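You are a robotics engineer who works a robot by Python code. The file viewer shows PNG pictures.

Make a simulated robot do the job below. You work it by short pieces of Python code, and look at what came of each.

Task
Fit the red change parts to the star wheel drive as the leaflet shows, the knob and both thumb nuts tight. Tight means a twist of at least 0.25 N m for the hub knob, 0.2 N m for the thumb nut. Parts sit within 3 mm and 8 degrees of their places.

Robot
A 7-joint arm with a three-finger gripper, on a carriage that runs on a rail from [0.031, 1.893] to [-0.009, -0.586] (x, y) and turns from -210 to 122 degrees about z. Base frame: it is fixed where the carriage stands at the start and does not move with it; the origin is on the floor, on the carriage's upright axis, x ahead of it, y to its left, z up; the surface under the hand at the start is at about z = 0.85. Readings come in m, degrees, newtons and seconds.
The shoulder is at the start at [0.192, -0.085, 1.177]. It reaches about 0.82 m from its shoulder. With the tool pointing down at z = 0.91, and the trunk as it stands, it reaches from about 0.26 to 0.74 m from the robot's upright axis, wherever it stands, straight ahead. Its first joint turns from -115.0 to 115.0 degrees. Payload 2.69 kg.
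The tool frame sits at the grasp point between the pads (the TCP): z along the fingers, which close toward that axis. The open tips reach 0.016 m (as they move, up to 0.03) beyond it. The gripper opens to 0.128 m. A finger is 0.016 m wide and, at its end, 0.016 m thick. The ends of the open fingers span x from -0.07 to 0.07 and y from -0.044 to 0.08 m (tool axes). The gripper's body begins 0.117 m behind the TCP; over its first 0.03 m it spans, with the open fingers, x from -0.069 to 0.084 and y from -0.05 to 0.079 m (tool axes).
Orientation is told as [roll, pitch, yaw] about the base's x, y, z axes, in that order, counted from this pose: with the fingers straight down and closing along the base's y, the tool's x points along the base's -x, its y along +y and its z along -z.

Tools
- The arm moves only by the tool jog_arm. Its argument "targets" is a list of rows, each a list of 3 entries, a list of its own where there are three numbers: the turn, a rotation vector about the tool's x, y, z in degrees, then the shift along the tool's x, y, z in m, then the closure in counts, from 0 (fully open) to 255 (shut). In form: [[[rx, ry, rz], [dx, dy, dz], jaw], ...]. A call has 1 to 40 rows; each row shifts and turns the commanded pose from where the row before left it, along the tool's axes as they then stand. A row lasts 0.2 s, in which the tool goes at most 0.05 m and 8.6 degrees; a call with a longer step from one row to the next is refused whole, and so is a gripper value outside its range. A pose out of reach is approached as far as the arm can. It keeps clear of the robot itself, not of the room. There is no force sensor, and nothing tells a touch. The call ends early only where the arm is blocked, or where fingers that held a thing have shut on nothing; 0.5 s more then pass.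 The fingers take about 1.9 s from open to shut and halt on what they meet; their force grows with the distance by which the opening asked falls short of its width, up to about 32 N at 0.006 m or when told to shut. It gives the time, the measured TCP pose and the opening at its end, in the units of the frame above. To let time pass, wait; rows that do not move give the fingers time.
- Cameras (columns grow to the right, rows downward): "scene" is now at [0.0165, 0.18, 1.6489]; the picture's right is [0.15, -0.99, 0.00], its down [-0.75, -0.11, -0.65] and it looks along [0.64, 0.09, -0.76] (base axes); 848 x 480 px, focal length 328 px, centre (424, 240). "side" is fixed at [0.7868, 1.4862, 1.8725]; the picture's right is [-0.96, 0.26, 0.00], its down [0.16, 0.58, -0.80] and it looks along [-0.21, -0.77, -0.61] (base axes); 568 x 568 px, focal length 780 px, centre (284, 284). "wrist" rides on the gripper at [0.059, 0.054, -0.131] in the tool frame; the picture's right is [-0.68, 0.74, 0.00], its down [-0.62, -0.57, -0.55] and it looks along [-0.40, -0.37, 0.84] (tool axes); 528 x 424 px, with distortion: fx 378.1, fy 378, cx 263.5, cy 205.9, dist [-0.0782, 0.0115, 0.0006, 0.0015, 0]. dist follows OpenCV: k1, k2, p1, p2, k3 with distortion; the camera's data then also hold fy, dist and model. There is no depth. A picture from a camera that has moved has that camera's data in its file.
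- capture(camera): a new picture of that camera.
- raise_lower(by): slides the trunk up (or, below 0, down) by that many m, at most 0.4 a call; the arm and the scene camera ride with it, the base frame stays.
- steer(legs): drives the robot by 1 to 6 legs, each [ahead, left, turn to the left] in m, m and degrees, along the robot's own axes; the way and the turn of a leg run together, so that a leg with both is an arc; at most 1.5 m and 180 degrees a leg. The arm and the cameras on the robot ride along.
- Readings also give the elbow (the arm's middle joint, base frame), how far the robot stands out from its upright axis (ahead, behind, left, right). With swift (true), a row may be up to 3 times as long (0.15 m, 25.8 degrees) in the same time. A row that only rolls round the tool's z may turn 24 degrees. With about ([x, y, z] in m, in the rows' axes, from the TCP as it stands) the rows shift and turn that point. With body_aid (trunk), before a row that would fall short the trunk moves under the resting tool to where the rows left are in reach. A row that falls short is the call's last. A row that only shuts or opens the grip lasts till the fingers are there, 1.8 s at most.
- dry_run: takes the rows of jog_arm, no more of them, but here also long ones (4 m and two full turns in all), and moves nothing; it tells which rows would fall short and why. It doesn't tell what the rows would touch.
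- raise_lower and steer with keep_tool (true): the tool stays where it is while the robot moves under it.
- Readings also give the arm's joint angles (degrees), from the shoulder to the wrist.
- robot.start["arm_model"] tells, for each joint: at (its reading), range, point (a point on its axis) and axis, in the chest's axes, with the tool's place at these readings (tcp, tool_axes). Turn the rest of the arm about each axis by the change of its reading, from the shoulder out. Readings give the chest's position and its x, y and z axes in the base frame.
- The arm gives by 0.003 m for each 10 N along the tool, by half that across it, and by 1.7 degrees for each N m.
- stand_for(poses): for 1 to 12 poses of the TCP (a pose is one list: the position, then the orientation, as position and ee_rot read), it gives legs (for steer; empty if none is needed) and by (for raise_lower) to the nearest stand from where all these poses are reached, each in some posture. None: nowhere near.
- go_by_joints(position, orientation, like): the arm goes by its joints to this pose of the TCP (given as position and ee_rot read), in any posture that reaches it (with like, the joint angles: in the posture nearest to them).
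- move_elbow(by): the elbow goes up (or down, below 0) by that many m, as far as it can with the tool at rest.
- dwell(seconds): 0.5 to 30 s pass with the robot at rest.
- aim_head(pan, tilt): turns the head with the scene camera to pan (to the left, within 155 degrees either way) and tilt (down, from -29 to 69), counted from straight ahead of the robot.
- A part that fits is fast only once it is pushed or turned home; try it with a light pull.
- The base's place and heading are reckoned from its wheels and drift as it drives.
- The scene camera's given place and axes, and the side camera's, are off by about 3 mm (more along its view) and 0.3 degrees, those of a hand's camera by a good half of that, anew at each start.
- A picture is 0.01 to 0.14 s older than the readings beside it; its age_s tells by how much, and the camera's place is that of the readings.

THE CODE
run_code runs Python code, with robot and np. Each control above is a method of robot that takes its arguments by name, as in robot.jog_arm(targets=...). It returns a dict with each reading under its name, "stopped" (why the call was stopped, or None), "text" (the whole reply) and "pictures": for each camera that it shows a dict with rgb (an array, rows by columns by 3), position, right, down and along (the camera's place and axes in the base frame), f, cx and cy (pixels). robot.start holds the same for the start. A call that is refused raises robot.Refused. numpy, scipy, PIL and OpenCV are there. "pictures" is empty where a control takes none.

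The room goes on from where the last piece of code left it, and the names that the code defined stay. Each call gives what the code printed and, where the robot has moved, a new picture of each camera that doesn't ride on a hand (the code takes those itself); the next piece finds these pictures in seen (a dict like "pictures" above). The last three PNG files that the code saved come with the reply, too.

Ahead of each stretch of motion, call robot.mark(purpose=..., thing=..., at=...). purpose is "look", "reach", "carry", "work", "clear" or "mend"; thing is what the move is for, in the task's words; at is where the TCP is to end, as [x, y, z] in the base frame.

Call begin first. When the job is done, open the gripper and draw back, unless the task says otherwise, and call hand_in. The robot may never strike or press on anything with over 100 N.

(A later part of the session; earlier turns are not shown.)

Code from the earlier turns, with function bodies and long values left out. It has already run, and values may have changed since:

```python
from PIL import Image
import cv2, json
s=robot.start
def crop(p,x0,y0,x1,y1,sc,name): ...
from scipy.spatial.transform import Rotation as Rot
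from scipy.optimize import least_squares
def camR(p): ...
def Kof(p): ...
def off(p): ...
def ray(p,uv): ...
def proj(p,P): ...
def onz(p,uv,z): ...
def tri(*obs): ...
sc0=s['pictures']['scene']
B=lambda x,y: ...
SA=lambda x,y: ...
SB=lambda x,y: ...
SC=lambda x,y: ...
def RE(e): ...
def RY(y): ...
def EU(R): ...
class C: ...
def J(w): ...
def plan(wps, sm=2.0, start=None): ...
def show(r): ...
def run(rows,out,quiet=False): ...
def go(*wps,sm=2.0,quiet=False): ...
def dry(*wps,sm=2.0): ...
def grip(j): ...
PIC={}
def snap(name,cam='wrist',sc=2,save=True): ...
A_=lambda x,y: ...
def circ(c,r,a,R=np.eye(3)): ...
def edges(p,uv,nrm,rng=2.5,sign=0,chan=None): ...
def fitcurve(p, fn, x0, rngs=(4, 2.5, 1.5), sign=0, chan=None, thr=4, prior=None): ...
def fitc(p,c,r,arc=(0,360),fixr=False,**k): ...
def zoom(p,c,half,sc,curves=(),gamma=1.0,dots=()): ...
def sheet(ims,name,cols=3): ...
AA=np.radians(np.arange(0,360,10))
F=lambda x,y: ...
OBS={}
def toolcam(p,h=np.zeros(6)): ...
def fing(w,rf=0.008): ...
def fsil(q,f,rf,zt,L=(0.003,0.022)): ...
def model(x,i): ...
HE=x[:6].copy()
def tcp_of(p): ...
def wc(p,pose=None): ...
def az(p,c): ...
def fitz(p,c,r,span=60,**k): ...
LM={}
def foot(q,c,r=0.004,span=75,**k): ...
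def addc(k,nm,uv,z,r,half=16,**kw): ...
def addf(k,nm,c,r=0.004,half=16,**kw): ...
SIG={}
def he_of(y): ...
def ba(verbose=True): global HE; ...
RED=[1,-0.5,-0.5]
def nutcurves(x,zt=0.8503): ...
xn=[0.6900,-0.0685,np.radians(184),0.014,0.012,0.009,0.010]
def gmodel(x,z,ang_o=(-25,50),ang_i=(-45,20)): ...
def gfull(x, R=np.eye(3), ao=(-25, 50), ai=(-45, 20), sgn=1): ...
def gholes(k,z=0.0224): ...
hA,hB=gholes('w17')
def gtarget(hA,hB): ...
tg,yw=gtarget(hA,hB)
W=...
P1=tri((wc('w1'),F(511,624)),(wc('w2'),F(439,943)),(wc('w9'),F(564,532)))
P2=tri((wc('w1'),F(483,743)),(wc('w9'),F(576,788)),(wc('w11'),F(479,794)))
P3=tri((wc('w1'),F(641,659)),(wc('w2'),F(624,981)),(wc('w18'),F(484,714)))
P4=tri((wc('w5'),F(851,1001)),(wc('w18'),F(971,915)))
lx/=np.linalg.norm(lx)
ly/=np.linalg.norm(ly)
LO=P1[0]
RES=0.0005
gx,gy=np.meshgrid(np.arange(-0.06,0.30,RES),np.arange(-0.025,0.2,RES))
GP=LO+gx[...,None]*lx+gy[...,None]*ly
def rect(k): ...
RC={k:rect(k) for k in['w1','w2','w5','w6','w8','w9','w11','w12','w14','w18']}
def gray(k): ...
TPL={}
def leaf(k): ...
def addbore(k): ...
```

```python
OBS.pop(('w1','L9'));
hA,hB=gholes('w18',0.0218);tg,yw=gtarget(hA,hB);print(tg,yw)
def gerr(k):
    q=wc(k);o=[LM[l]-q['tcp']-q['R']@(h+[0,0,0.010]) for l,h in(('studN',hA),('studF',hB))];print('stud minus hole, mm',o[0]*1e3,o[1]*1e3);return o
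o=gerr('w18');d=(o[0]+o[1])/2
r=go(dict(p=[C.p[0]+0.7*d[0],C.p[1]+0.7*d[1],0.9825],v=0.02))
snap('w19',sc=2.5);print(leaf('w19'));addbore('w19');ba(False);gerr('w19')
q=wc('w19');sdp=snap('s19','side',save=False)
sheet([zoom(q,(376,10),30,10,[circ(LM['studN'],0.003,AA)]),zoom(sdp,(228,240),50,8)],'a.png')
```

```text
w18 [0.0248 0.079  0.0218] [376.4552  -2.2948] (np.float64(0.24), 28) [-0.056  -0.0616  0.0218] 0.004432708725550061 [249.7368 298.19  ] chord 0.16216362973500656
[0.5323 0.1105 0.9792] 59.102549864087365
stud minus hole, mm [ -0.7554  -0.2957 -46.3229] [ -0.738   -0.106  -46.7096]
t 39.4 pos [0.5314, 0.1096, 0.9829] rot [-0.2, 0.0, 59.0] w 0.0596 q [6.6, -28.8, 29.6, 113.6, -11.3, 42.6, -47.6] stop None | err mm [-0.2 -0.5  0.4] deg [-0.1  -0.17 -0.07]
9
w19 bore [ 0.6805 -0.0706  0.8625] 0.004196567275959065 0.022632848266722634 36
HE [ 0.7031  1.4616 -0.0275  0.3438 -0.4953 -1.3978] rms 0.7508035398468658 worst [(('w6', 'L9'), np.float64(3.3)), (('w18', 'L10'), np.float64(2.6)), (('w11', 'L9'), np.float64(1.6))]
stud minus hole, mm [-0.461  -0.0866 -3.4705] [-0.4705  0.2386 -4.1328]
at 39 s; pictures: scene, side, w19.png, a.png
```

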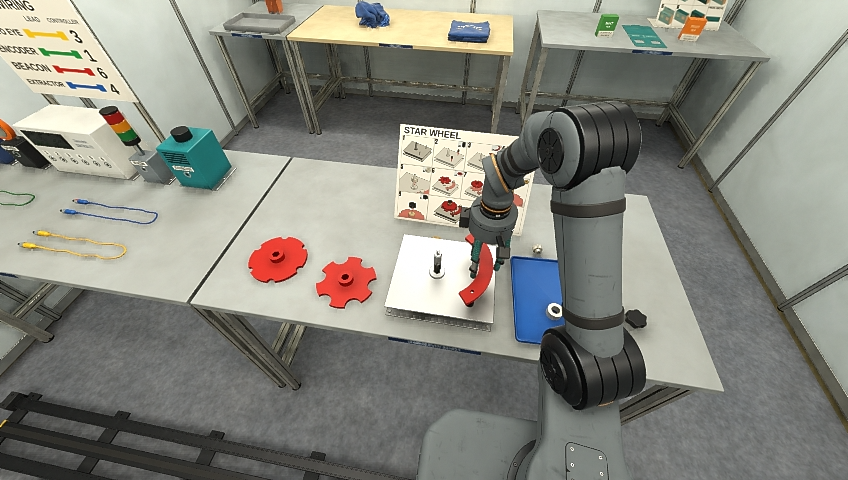

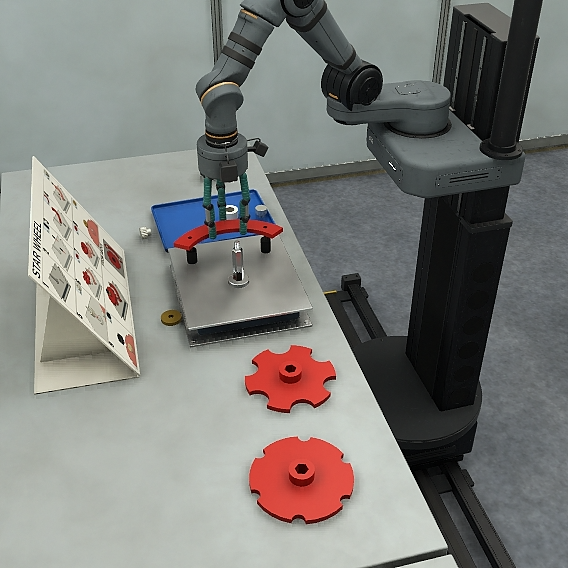

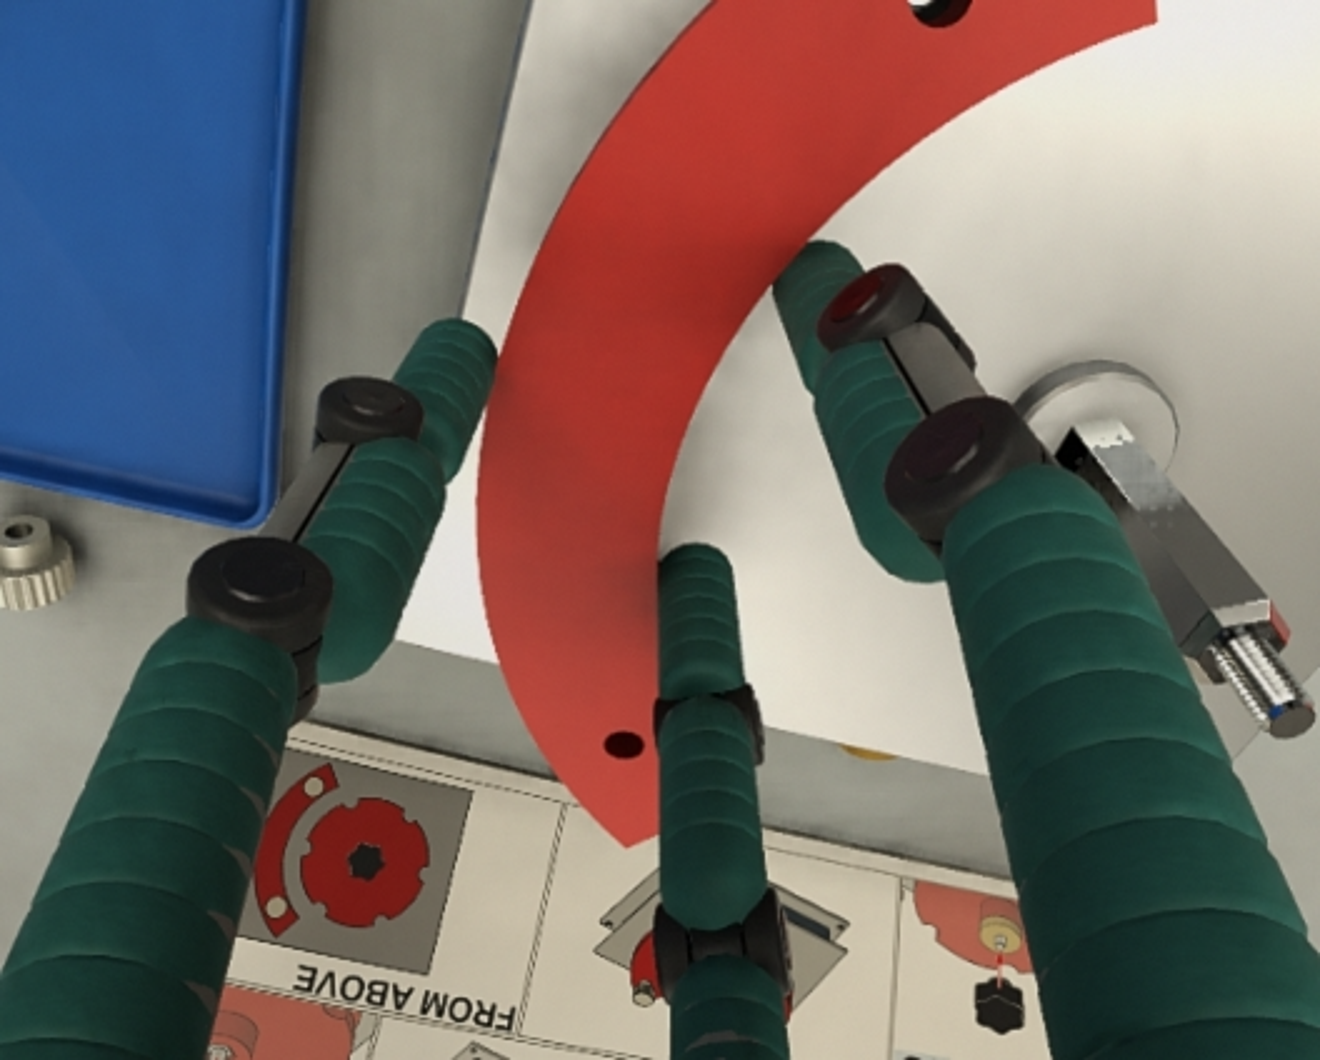

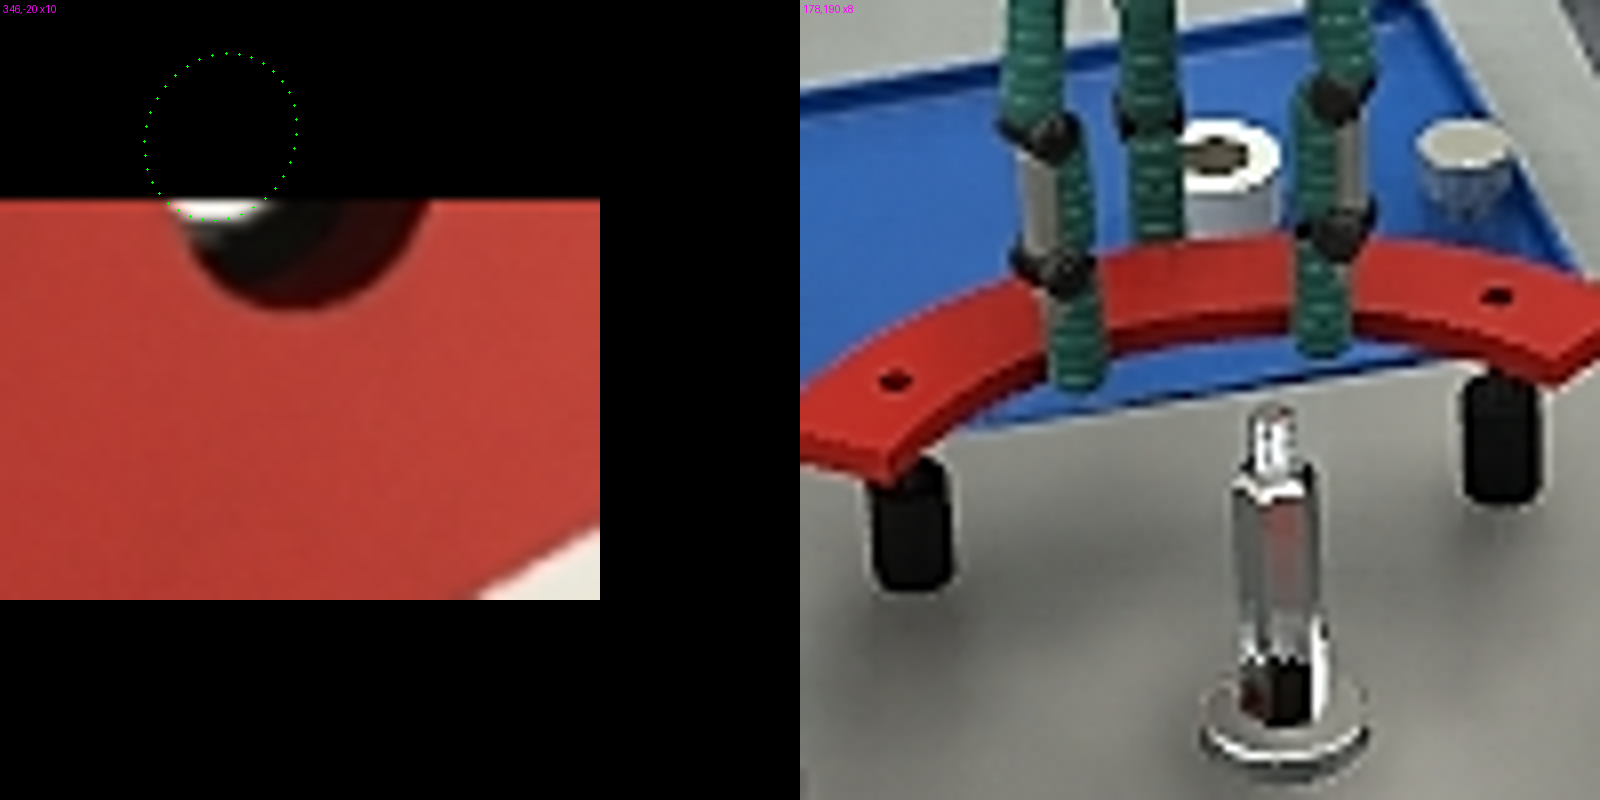

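```python
ims=[];addc('w19','shaft',F(1292,720),1.001,0.004)
r=go(dict(p=C.p+[-0.0004,0.0001,-0.003],v=0.005),dict(p=C.p+[-0.0004,0.0001,-0.0075],v=0.005),sm=1)
snap('w20',save=False);a_,b_=gholes('w20',0.0218)
if np.linalg.norm(b_-hB)<0.0004 and r['position'][2]-C.p[2]<0.002:
    r=go(dict(p=[C.p[0],C.p[1],0.9626],v=0.007))
snap('w21',sc=2.5)
```

```text
w19 shaft [0.5359 0.2274 1.001 ] 7.91 [517.0427 289.3648] 0.16 61
t 40.4 pos [0.531, 0.1097, 0.9753] rot [-0.2, 0.0, 59.0] w 0.0596 q [6.6, -28.9, 30.6, 114.1, -10.8, 40.8, -47.0] stop None | err mm [-0.2 -0.5  0.3] deg [-0.1  -0.17 -0.07]
w20 [0.0248 0.0791 0.0218] [376.782   -2.5055] (np.float64(0.06), 28) [-0.056  -0.0616  0.0218] 0.004431617645611401 [249.6809 298.1383] chord 0.16225041682431113
t 41.7 pos [0.5309, 0.1097, 0.9637] rot [-0.2, -0.1, 58.8] w 0.0596 q [6.7, -29.0, 32.3, 114.6, -10.1, 38.2, -46.3] stop None | err mm [-0.3 -0.5  1.1] deg [-0.02 -0.22 -0.27]
at 42 s; pictures: scene, side, w21.png
```

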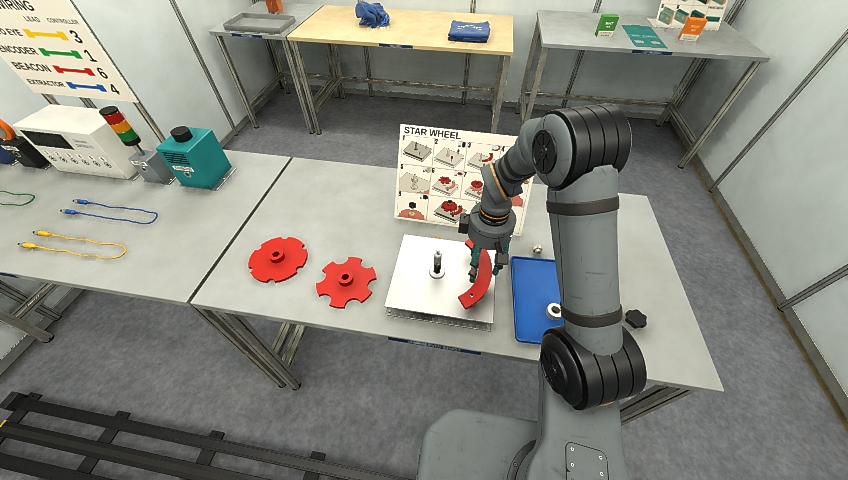

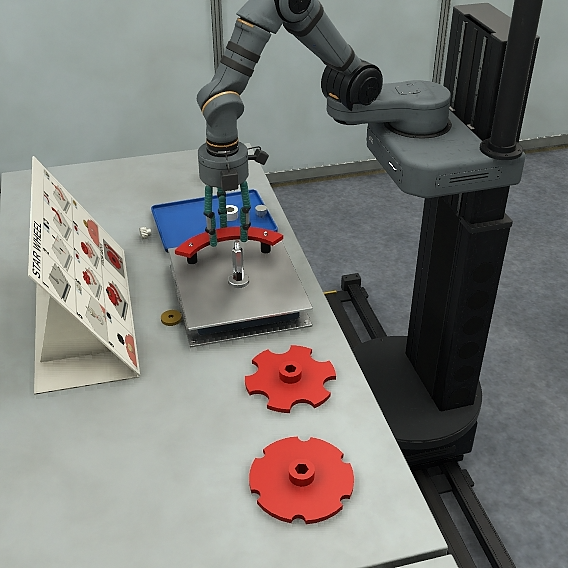

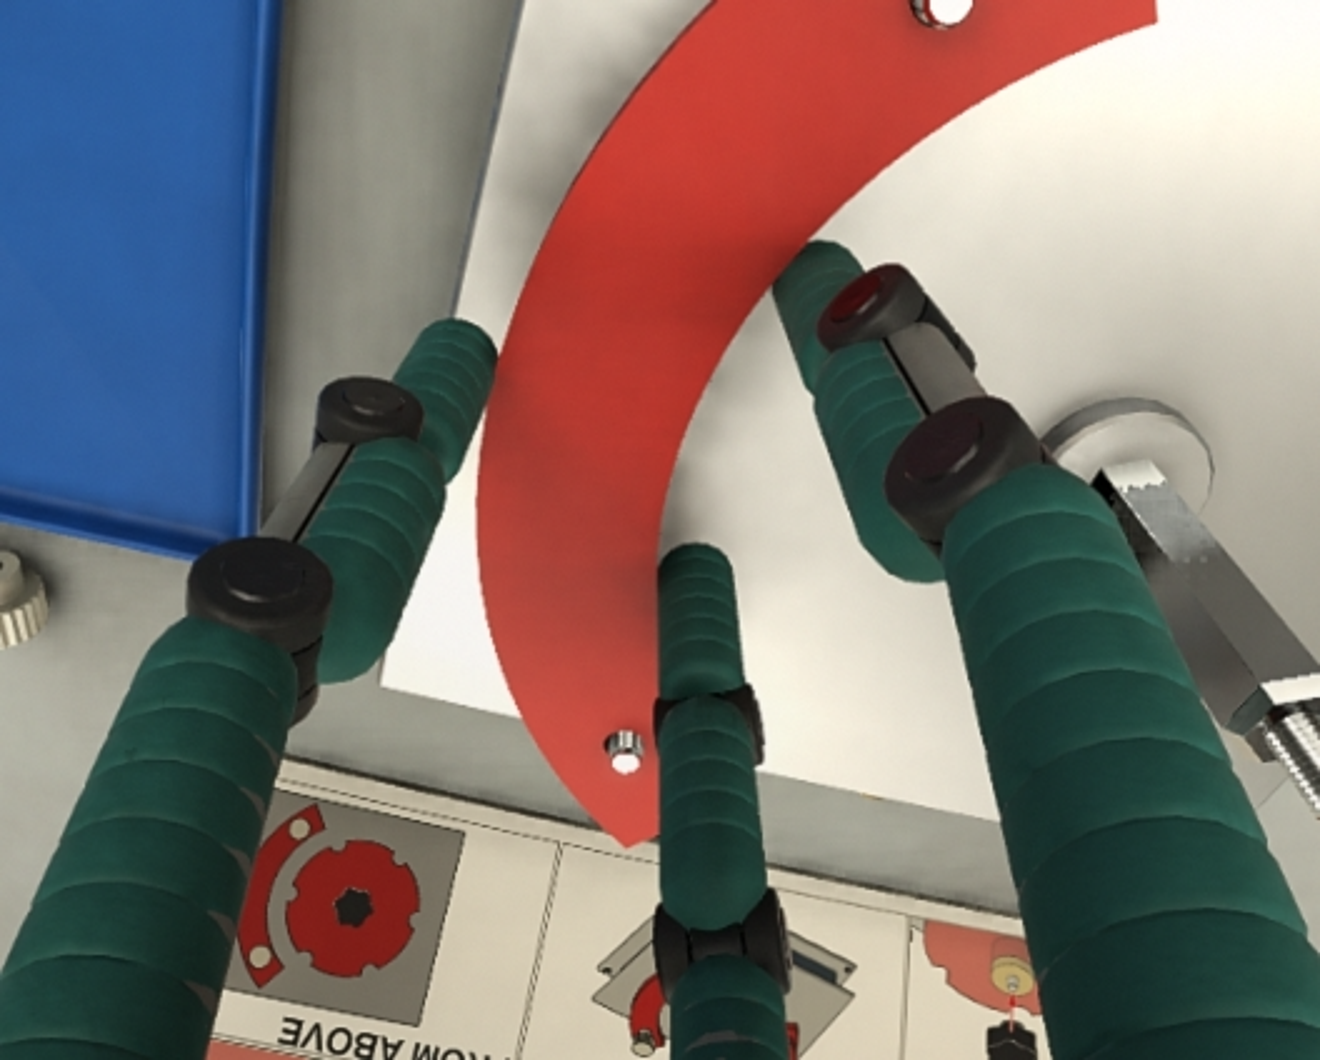

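```python
AM=s['arm_model']
def fk(qd,pts=False):
    T=np.eye(4);P=[]
    for a,p,q0,q_ in zip(AM['axis'],AM['point'],AM['at'],qd):
        P.append((T@np.r_[p,1])[:3]);a=np.array(a)/np.linalg.norm(a);R=Rot.from_rotvec(a*np.radians(q_-q0)).as_matrix();M=np.eye(4);M[:3,:3]=R;M[:3,3]=p-R@p;T=T@M
    ch=np.array([0,0.0004,1.1963]);o=((T@np.r_[AM['tcp'],1])[:3]+ch,T[:3,:3]@np.array(AM['tool_axes']).T)
    return o+(np.array(P)+ch,) if pts else o
print(fk(C.r['joint angles'])[0],C.p)
def RH(azim,pitch=0):
    a=np.radians(azim);z=np.array([np.cos(a),np.sin(a),0]);y=np.array([0,0,1.]);x=np.cross(y,z)
    return Rot.from_rotvec(x*np.radians(pitch)).as_matrix()@np.stack([x,y,z],1)
print(EU(RH(4,90)))
def iksim(wps,q0=None,start=None,every=3):
    q_=np.array(q0 if q0 is not None else C.r['joint angles'],float);_,out=plan(wps,start=start)
    for i,(p,R,j) in enumerate(out):
        def f(x):
            a,b=fk(x);return np.r_[(a-p)*1e3,np.degrees(Rot.from_matrix(b@R.T).as_rotvec())*3,(x-q_)*0.02]
        q_=least_squares(f,q_).x
        if i%every==0 or i==len(out)-1: print(i,np.round(p,3),np.round(q_))
    return q_
for st,azm in(('studF',50),('studF',80),('studN',90)):
    R=RH(azm);p=LM[st]+[0,0,0.016]-R@[0,-0.0127,0.02]
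    W=[dict(p=[0.708,-0.068,0.95],R=RY(-86),w=25,v=0.1),dict(p=p+[0,-0.03,0.05],R=R),dict(p=p)]
    print(st,azm,p);dry(*W);iksim(W,every=4)
```

```text
[0.5315 0.1106 0.9642] [0.5312 0.1102 0.9626]
[  0.   0. -86.]
studF 50 [0.601  0.1116 0.9762]
22 rows: every row is in reach
0 [0.539 0.102 0.962] [  7. -27.  33. 113. -10.  39. -42.]
4 [ 0.652 -0.011  0.954] [  5.  -5.  48.  83. -15.  57.  25.]
8 [ 0.69  -0.042  0.963] [ 6.  3. 44. 92.  9. 38. 46.]
12 [0.655 0.006 0.988] [  4.  16.  38. 128.  97.  45. -68.]
16 [0.621 0.054 1.012] [   4.   26.   57.  136.   81.   93. -124.]
20 [0.601 0.107 0.984] [  -1.   30.   80.  123.   62.  116. -151.]
21 [0.601 0.112 0.976] [  -2.   30.   81.  121.   62.  116. -151.]
studF 80 [0.6104 0.1072 0.9762]
24 rows: every row is in reach
0 [0.539 0.102 0.962] [  7. -27.  33. 113. -10.  39. -42.]
4 [ 0.65  -0.009  0.954] [  5.  -6.  48.  84. -15.  56.  24.]
8 [ 0.694 -0.047  0.961] [ 7.  3. 49. 82.  4. 50. 43.]
12 [ 0.667 -0.007  0.982] [ 16.   1.  43. 107.  59.  47. -30.]
16 [0.64  0.034 1.003] [ 23.  -0.  55. 108.  62.  78. -79.]
20 [0.613 0.075 1.02 ] [  27.   -7.   73.   92.   46.  109. -109.]
23 [0.61  0.107 0.976] [  24.   -8.   83.   85.   48.  111. -114.]
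studN 90 [0.4518 0.1097 0.9762]
25 rows: every row is in reach
0 [0.539 0.103 0.962] [  7. -27.  33. 113. -10.  39. -42.]
4 [ 0.648 -0.008  0.954] [  5.  -6.  47.  85. -15.  56.  23.]
8 [ 0.675 -0.049  0.96 ] [ 7.  3. 47. 86.  4. 49. 42.]
12 [ 0.607 -0.01   0.98 ] [ 16.   4.  38. 118.  57.  47. -34.]
16 [0.54  0.029 1.   ] [ 23.   6.  48. 126.  56.  74. -86.]
20 [0.473 0.068 1.02 ] [  27.    3.   65.  121.   37.   98. -121.]
24 [0.452 0.11  0.976] [  23.    1.   80.  113.   35.  102. -134.]
at 42 s; pictures: scene, side
```

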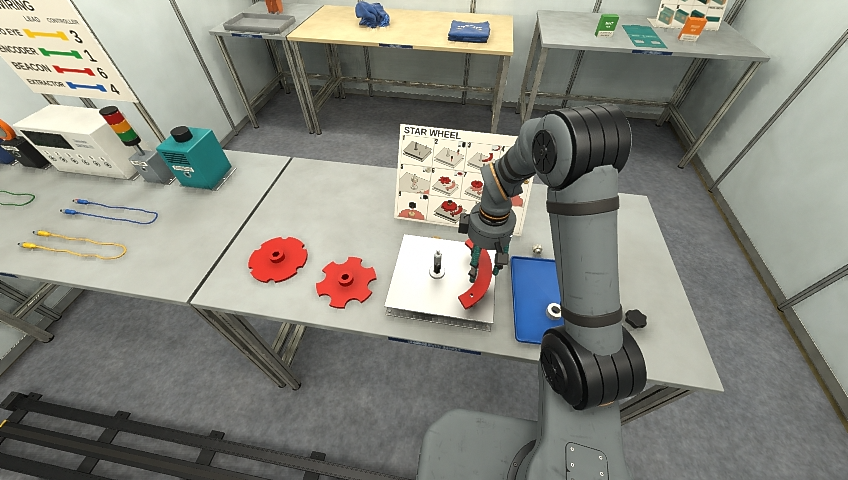

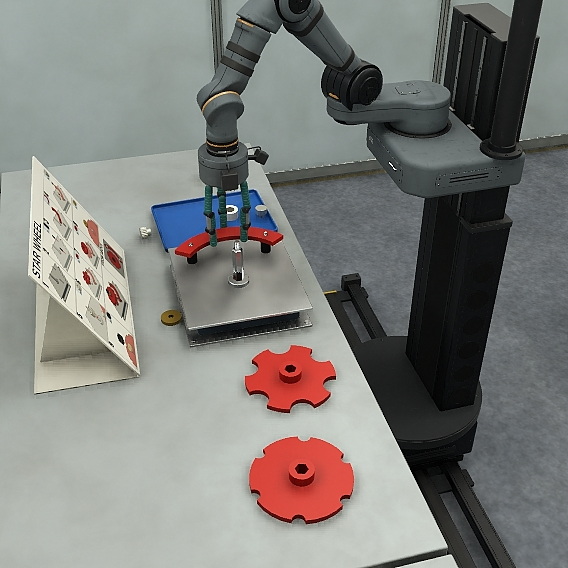

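```python
print(onz(seen['scene'],(551.5,335.3),0.8702)-onz(sc0,B(738,481),0.8702))
robot.mark(purpose='clear',thing='red guide',at=[C.p[0],C.p[1],1.0])
grip(J(0.072))
robot.mark(purpose='reach',thing='thumb nut in the tray',at=[0.411,-0.080,0.895])
W=[dict(p=[C.p[0],C.p[1],1.005],v=0.03),dict(p=[0.45,-0.02,1.0],R=RY(120),j=J(0.05),w=8.4),dict(p=[0.411,-0.080,0.95],R=RY(150),j=J(0.042),w=8.4)]
dry(*W)
r=go(*W)
snap('w22',sc=2.5)
```

```text
[-0.0014  0.0077  0.    ]
t 42.2 pos [0.531, 0.1098, 0.9632] rot [-0.1, -0.1, 59.0] w 0.0726 q [6.7, -29.0, 32.4, 114.6, -10.1, 38.1, -46.2] stop None | err mm [-0.2 -0.4  0.6] deg [ 0.03 -0.14 -0.07]
15 rows: every row is in reach
t 45.7 pos [0.4111, -0.0811, 0.9506] rot [-0.2, 0.0, 150.0] w 0.0427 q [48.4, -56.7, 24.4, 139.3, -4.2, 18.8, -147.0] stop None | err mm [ 0.1 -1.1  0.6] deg [ 0.17 -0.1  -0.  ]
at 46 s; pictures: scene, side, w22.png
```

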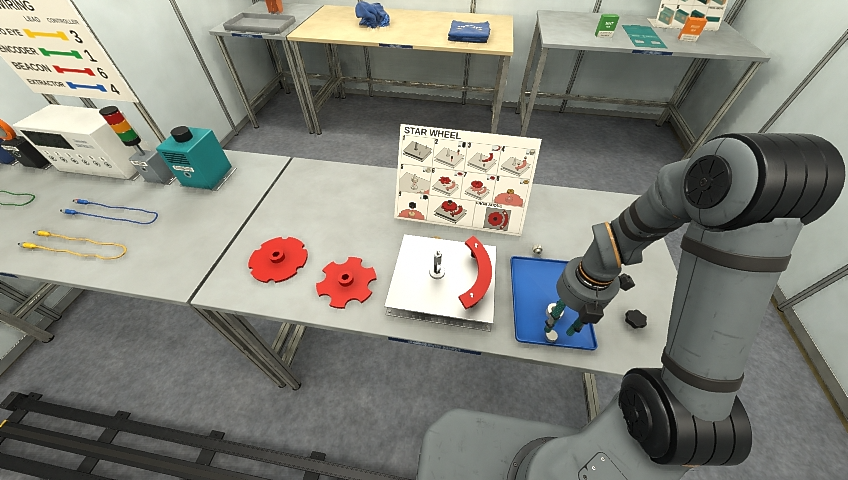

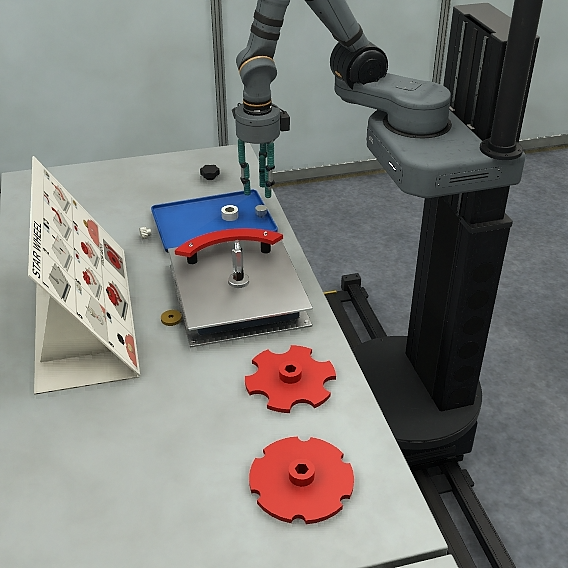

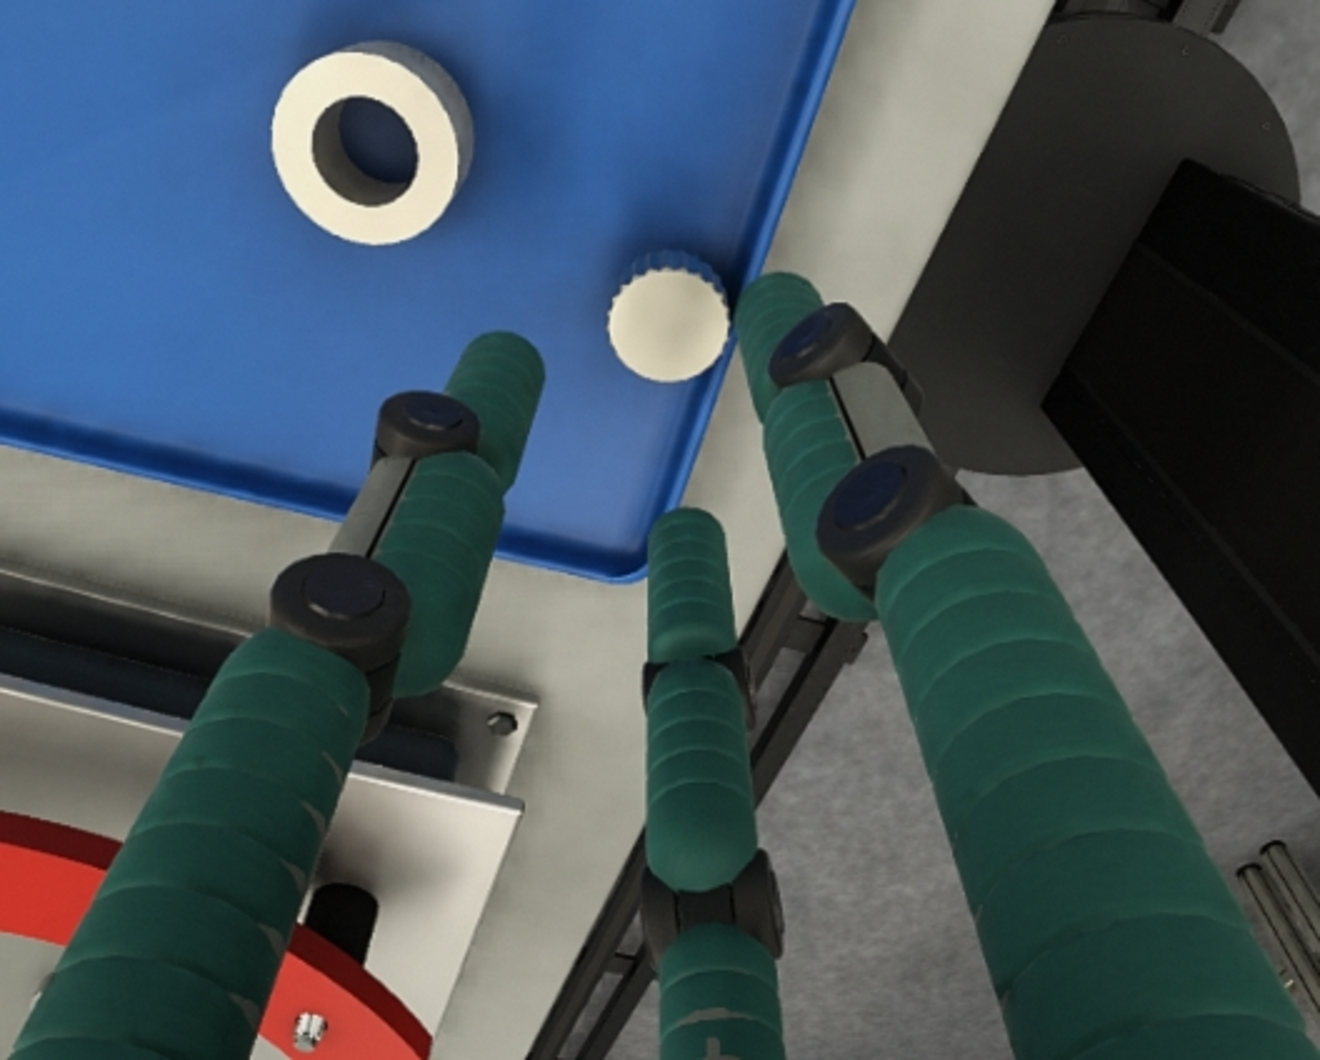

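```python
ims=[];q=wc('w22')
cA=addc('w22','nutA',F(668,325),0.8745,0.0138,half=32,rngs=(3,2,2));cC=addc('w22','collar2',F(366,150),0.8725,0.0115,half=45,rngs=(3,2,1));LM['nutA']=cA;LM['collar2']=cC
print(cA-q['tcp'],q['tcp']-C.p)
t=cA-0.6*(q['tcp']-C.p)
r=go(dict(p=[t[0],t[1],0.92],v=0.025),dict(p=[t[0],t[1],0.895],v=0.015))
snap('w23',save=False);q=wc('w23')
c=addc('w23','nutA',proj(q,cA)[0],0.8745,0.0138,half=40,rngs=(4,2,2));addc('w23','collar2',proj(q,cC)[0],0.8725,0.0115,half=55,rngs=(4,2,1));print(c-q['tcp'])
r=grip(255);snap('w24',sc=2)
ba(False);print(LM['nutA'],LM['collar2'],LM['shaft'],wc('w23')['tcp']);sheet(ims,'a.png',4)
```

```text
w22 nutA [ 0.4084 -0.0798  0.8745] 27.8 [267.4589 130.929 ] 0.13 72
w22 collar2 [ 0.4828 -0.0979  0.8725] 23.05 [145.9771  61.121 ] 0.12 72
[-0.0032  0.0016 -0.0759] [ 0.0006 -0.0014  0.0004]
t 47.0 pos [0.408, -0.0791, 0.8954] rot [-0.2, -0.1, 149.9] w 0.0427 q [56.3, -67.3, 38.1, 135.4, -0.3, 7.5, -142.3] stop None | err mm [-0.  -0.1  0.4] deg [ 0.22 -0.01 -0.1 ]
w23 nutA [ 0.4085 -0.0782  0.8745] 27.96 [261.4766 174.6219] 0.13 72
w23 collar2 [ 0.4834 -0.0965  0.8725] 23.18 [100.6431  87.5658] 0.1 72
[ 0.0002  0.0011 -0.0201]
t 48.1 pos [0.4089, -0.0787, 0.8942] rot [-0.2, 0.0, 149.9] w 0.0264 q [56.4, -67.4, 38.0, 135.5, -0.3, 7.3, -142.2] stop None | err mm [ 0.9  0.3 -0.8] deg [ 0.17 -0.1  -0.1 ]
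HE [ 0.7234  1.4794 -0.0153  0.4443 -0.6082 -1.3967] rms 0.7423643215457032 worst [(('w6', 'L9'), np.float64(3.4)), (('w18', 'L10'), np.float64(2.8)), (('w6', 'L13'), np.float64(1.6))]
[ 0.4091 -0.081   0.8789] [ 0.482  -0.0985  0.8762] [0.5333 0.2232 1.0046] [ 0.4082 -0.0797  0.8946]
at 48 s; pictures: scene, side, w24.png, a.png
```

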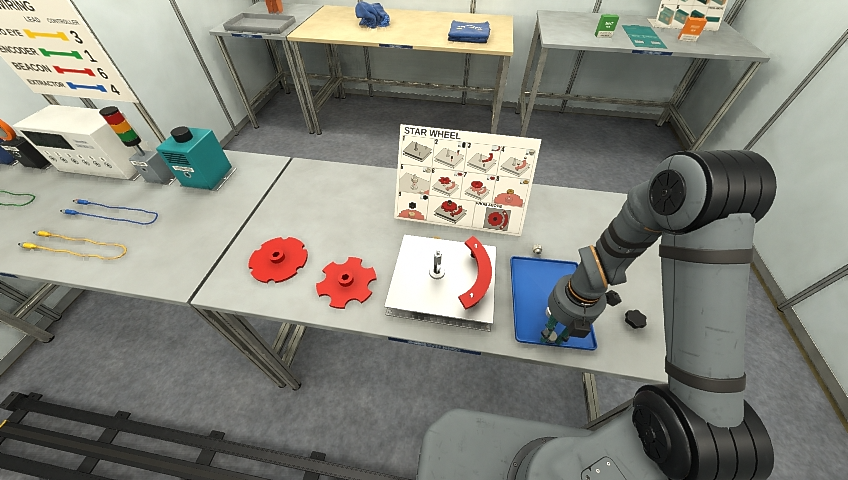

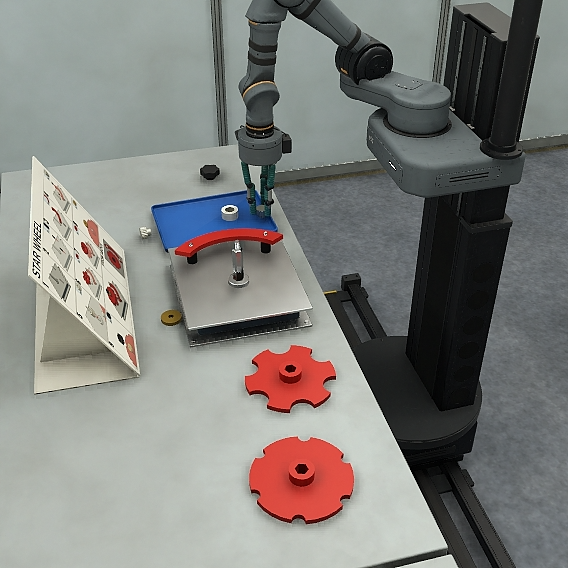

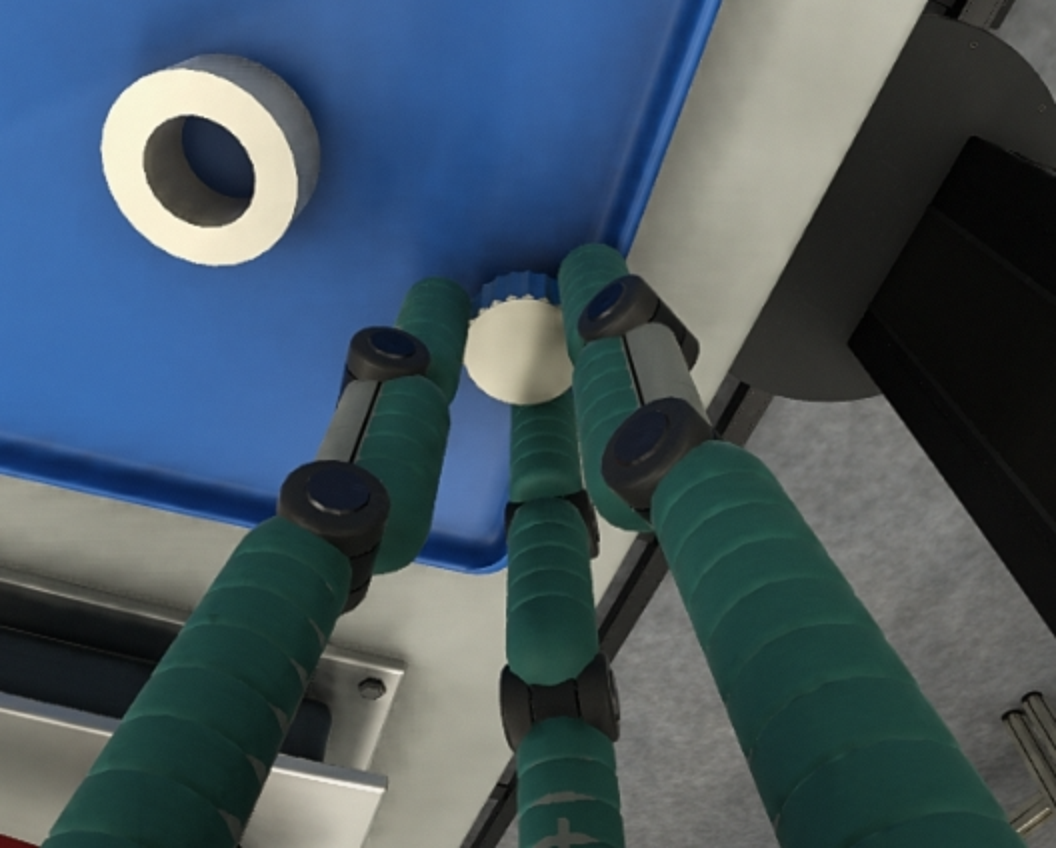

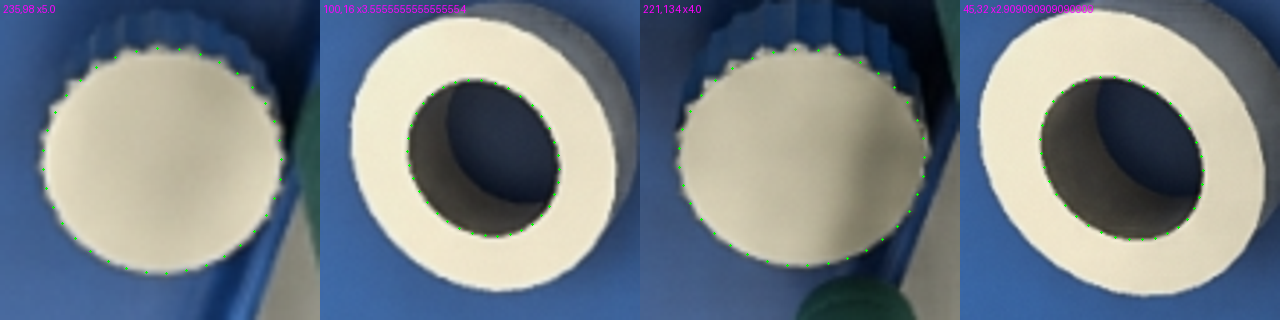

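```python
for k in [('w6','L9'),('w18','L10')]: OBS.pop(k,None)
robot.mark(purpose='carry',thing='first thumb nut',at=[0.4518,0.1298,0.99])
W=[dict(p=C.p+[0,0,0.06],v=0.03),dict(p=[0.432,0.03,1.03],R=RY(170)),dict(p=[0.4518,0.1298,1.025],R=RY(182))]
dry(*W);r=go(*W);print(r['text'])
snap('w25',sc=2.5)
def nut_in_hand(k,z=0.018):
    q=toolcam(PIC[k],HE);o=fitc(q,[0,-0.0005,z],0.0135,arc=(130,320),rngs=(4,2,1.5));print(k,'nut',o);return o
o=nut_in_hand('w24');o=nut_in_hand('w25')
q=toolcam(PIC['w25'],HE)
for z in(0.016,0.018,0.020):print(onz(q,o[2],z))
ims=[];q=wc('w25');c=addc('w25','studN',proj(q,LM['studN'])[0],0.9474,0.003,rngs=(3,1.5,1),fixr=True);print(c-q['tcp'],q['tcp']-C.p);sheet(ims,'a.png')
```

```text
11 rows: every row is in reach
t 50.9 pos [0.4527, 0.1295, 1.0252] rot [-0.2, 0.1, -178.0] w 0.0264 q [27.5, -66.1, 21.4, 115.6, -13.1, 49.7, -156.5] stop None | err mm [ 0.9 -0.3  0.2] deg [ 0.2  -0.09  0.  ]
clock: 50.9
position: [0.4527, 0.1295, 1.0252]
ee_rot: [-0.2, 0.1, -178.0]
gripper_width: 0.0264
joint angles: [27.5, -66.1, 21.4, 115.6, -13.1, 49.7, -156.5]
elbow: [0.3058, 0.0126, 1.4507]
joints allow a turn about the tool's z of: [330.0, -10.0]
trunk travel left (down, up): [-0.814, 0.176]
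robot x, y, heading: [-0.0007, 0.0006, 0.1]
stands out: [0.537, 0.218, 2.105, 0.798]
chest position: [-0.0004, 0.0014, 1.198]
chest axes: [[1.0, 0.0, 0.0], [0.0, 1.0, 0.0], [0.0, 0.0, 1.0]]
head pan, tilt: [8.4, 49.6]
w24 nut (array([-0.0005, -0.0006,  0.018 ]), np.float64(0.013701561555494976), array([262.1766, 176.7516]), np.float64(0.12), 62)
w25 nut (array([-0.0003, -0.0004,  0.018 ]), np.float64(0.013906967386417878), array([262.3275, 176.102 ]), np.float64(0.15), 63)
[0.0005 0.0004 0.016 ]
[-0.0003 -0.0004  0.018 ]
[-0.0011 -0.0011  0.02  ]
w25 studN [0.4516 0.1305 0.9474] 6.0 [262.5327 128.6645] 0.11 72
[-0.0009  0.0014 -0.0777] [ 0.0007 -0.0006  0.0001]
at 51 s; pictures: scene, side, w25.png, a.png
```

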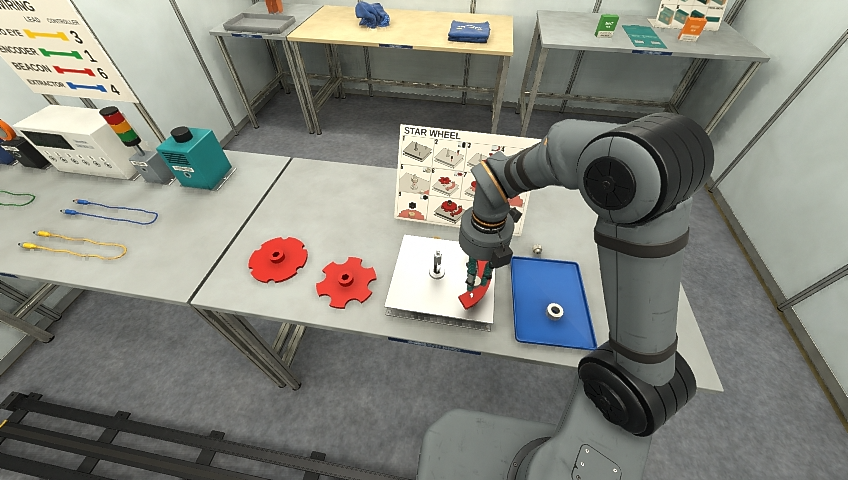

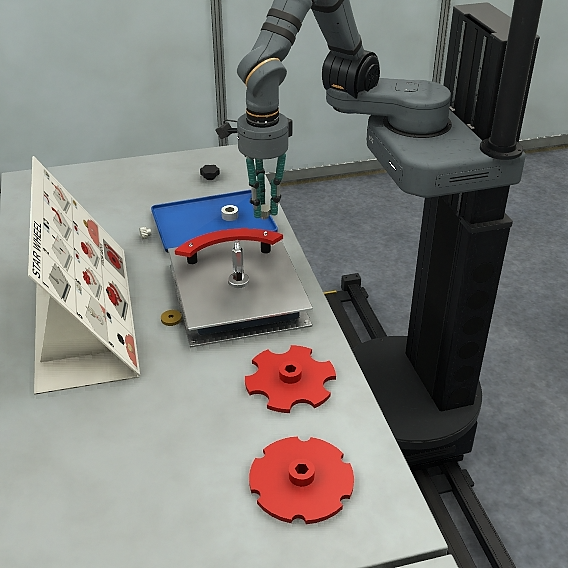

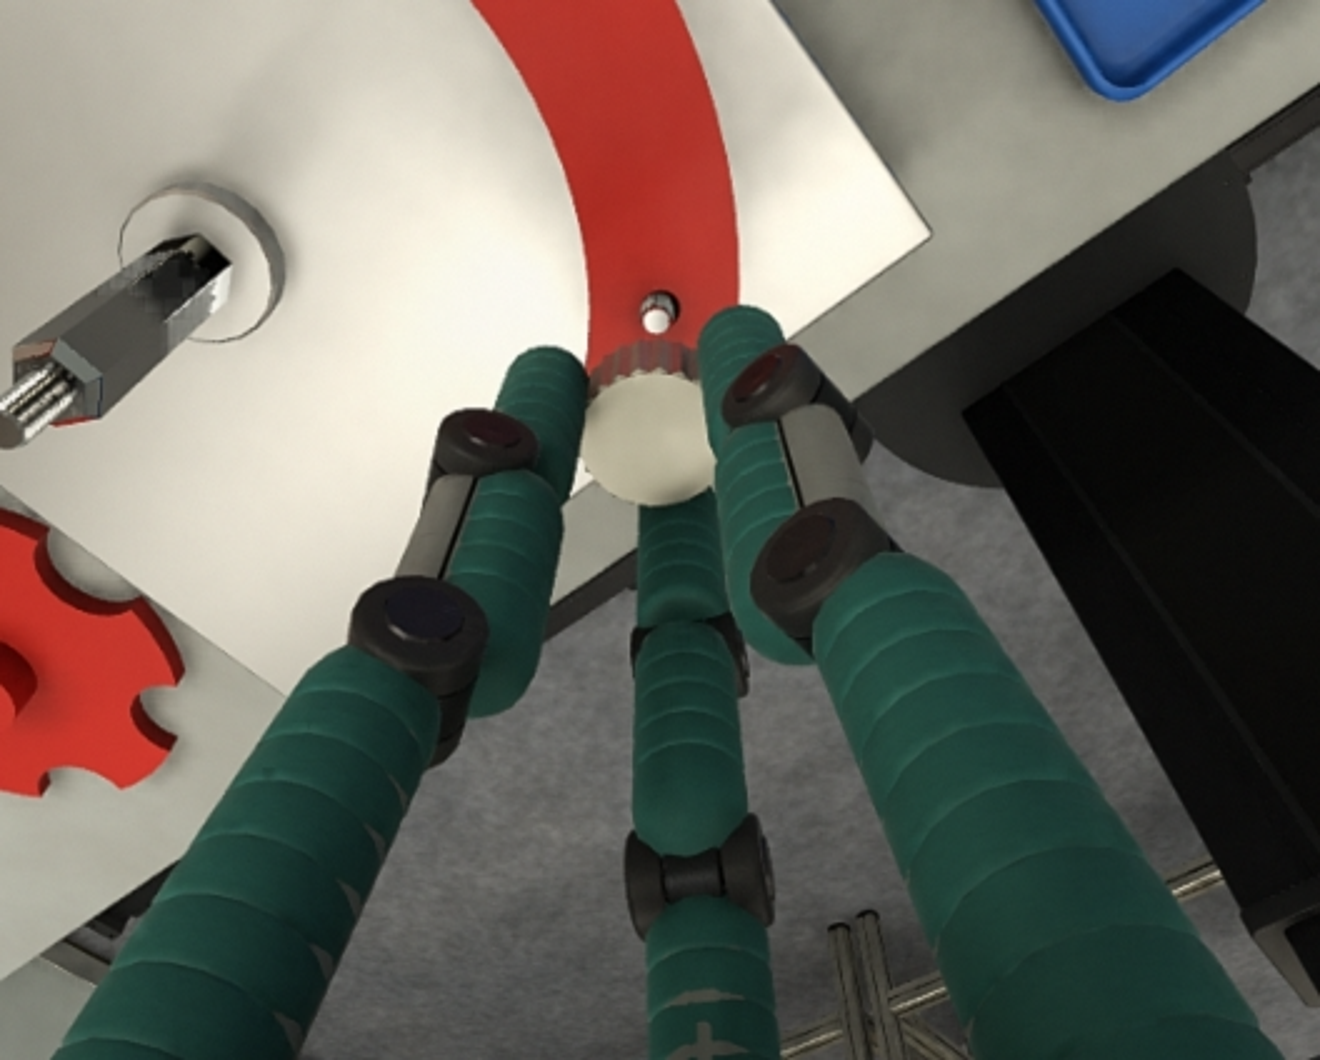

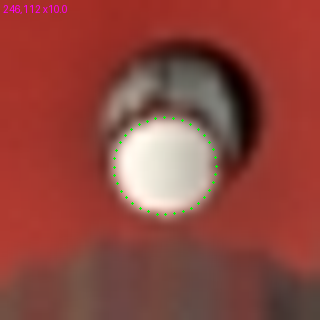

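```python
addc('w25','shaft',F(7,431),1.003,0.004,fixr=True);ba(False);print(LM['shaft'])
ex=(LM['studF']-LM['studN']);ex/=np.linalg.norm(ex);ey=np.array([-ex[1],ex[0],0]);print((LM['studF']+LM['studN'])/2+0.0967*ey)
SH=LM['shaft'].copy();SH[2]=0
def deckline(side,o,z=0.9011,n=60):
    t=np.linspace(-0.12,0.12,n)[:,None]
    if side in'NF': P=SH+ex*o+ey*(t-0.022)*1.05;d=ey
    else: P=SH+ey*o+ex*t;d=ex
    return P+[0,0,z],P+[0,0,z]+d*1e-3
for k,uv in(('w25',F(931,234)),('w5',F(477,22)),('w9',F(615,156)),('w21',F(382,686))):
    d=onz(wc(k),uv,0.9011)-SH;print(k,d@ex,d@ey)
for k in('w1','w18','w19','w25'):
    q=wc(k);a_=az(q,SH)
    print(k,'flange top',fitc(q,SH+[0,0,0.907],0.022,arc=(a_-100,a_+100),rngs=(2,1.5,1))[:2],'foot',fitc(q,SH+[0,0,0.9011],0.022,arc=(a_-60,a_+60),fixr=True,rngs=(2,1.5,1))[0])
r=go(dict(p=[0.4513,0.1306,0.9895],v=0.018))
snap('w26',sc=2.5);snap('s26','side',save=False)
```

```text
w25 shaft [0.5337 0.2239 1.003 ] 8.0 [  1.7889 171.5987] 0.27 27
HE [ 0.5441  1.6822 -0.056   0.7526  0.367  -1.6946] rms 0.5176760525978579 worst [(('w1', 'footF'), np.float64(1.4)), (('w2', 'footF'), np.float64(1.3)), (('w11', 'L9'), np.float64(1.2))]
[0.5338 0.2244 1.0031]
[0.5344 0.2252 0.9474]
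w25 -0.12208271611880582 -0.1583352939603013
w5 -0.12374213601329355 -0.1580541128459985
w9 0.12421790201521689 -0.15802274148137332
w21 0.12231282284289341 -0.15739143557027732
w1 flange top (array([0.5342, 0.2252, 0.907 ]), np.float64(0.020501118851927076)) foot [0.5343 0.2253 0.9011]
w18 flange top (array([0.5318, 0.2216, 0.907 ]), np.float64(0.020863877535028306)) foot [0.5342 0.2252 0.9011]
w19 flange top (array([0.5354, 0.2262, 0.907 ]), np.float64(0.022528629998932417)) foot [0.5343 0.2251 0.9011]
w25 flange top (array([0.5342, 0.2224, 0.907 ]), np.float64(0.02143328811818344)) foot [0.5347 0.226  0.9011]
t 52.0 pos [0.4525, 0.1302, 0.9883] rot [-0.2, 0.1, -178.0] w 0.0264 q [28.3, -67.1, 26.8, 117.6, -10.6, 41.1, -153.9] stop None | err mm [ 1.2 -0.4 -1.2] deg [ 0.2  -0.09  0.  ]
at 52 s; pictures: scene, side, w26.png
```

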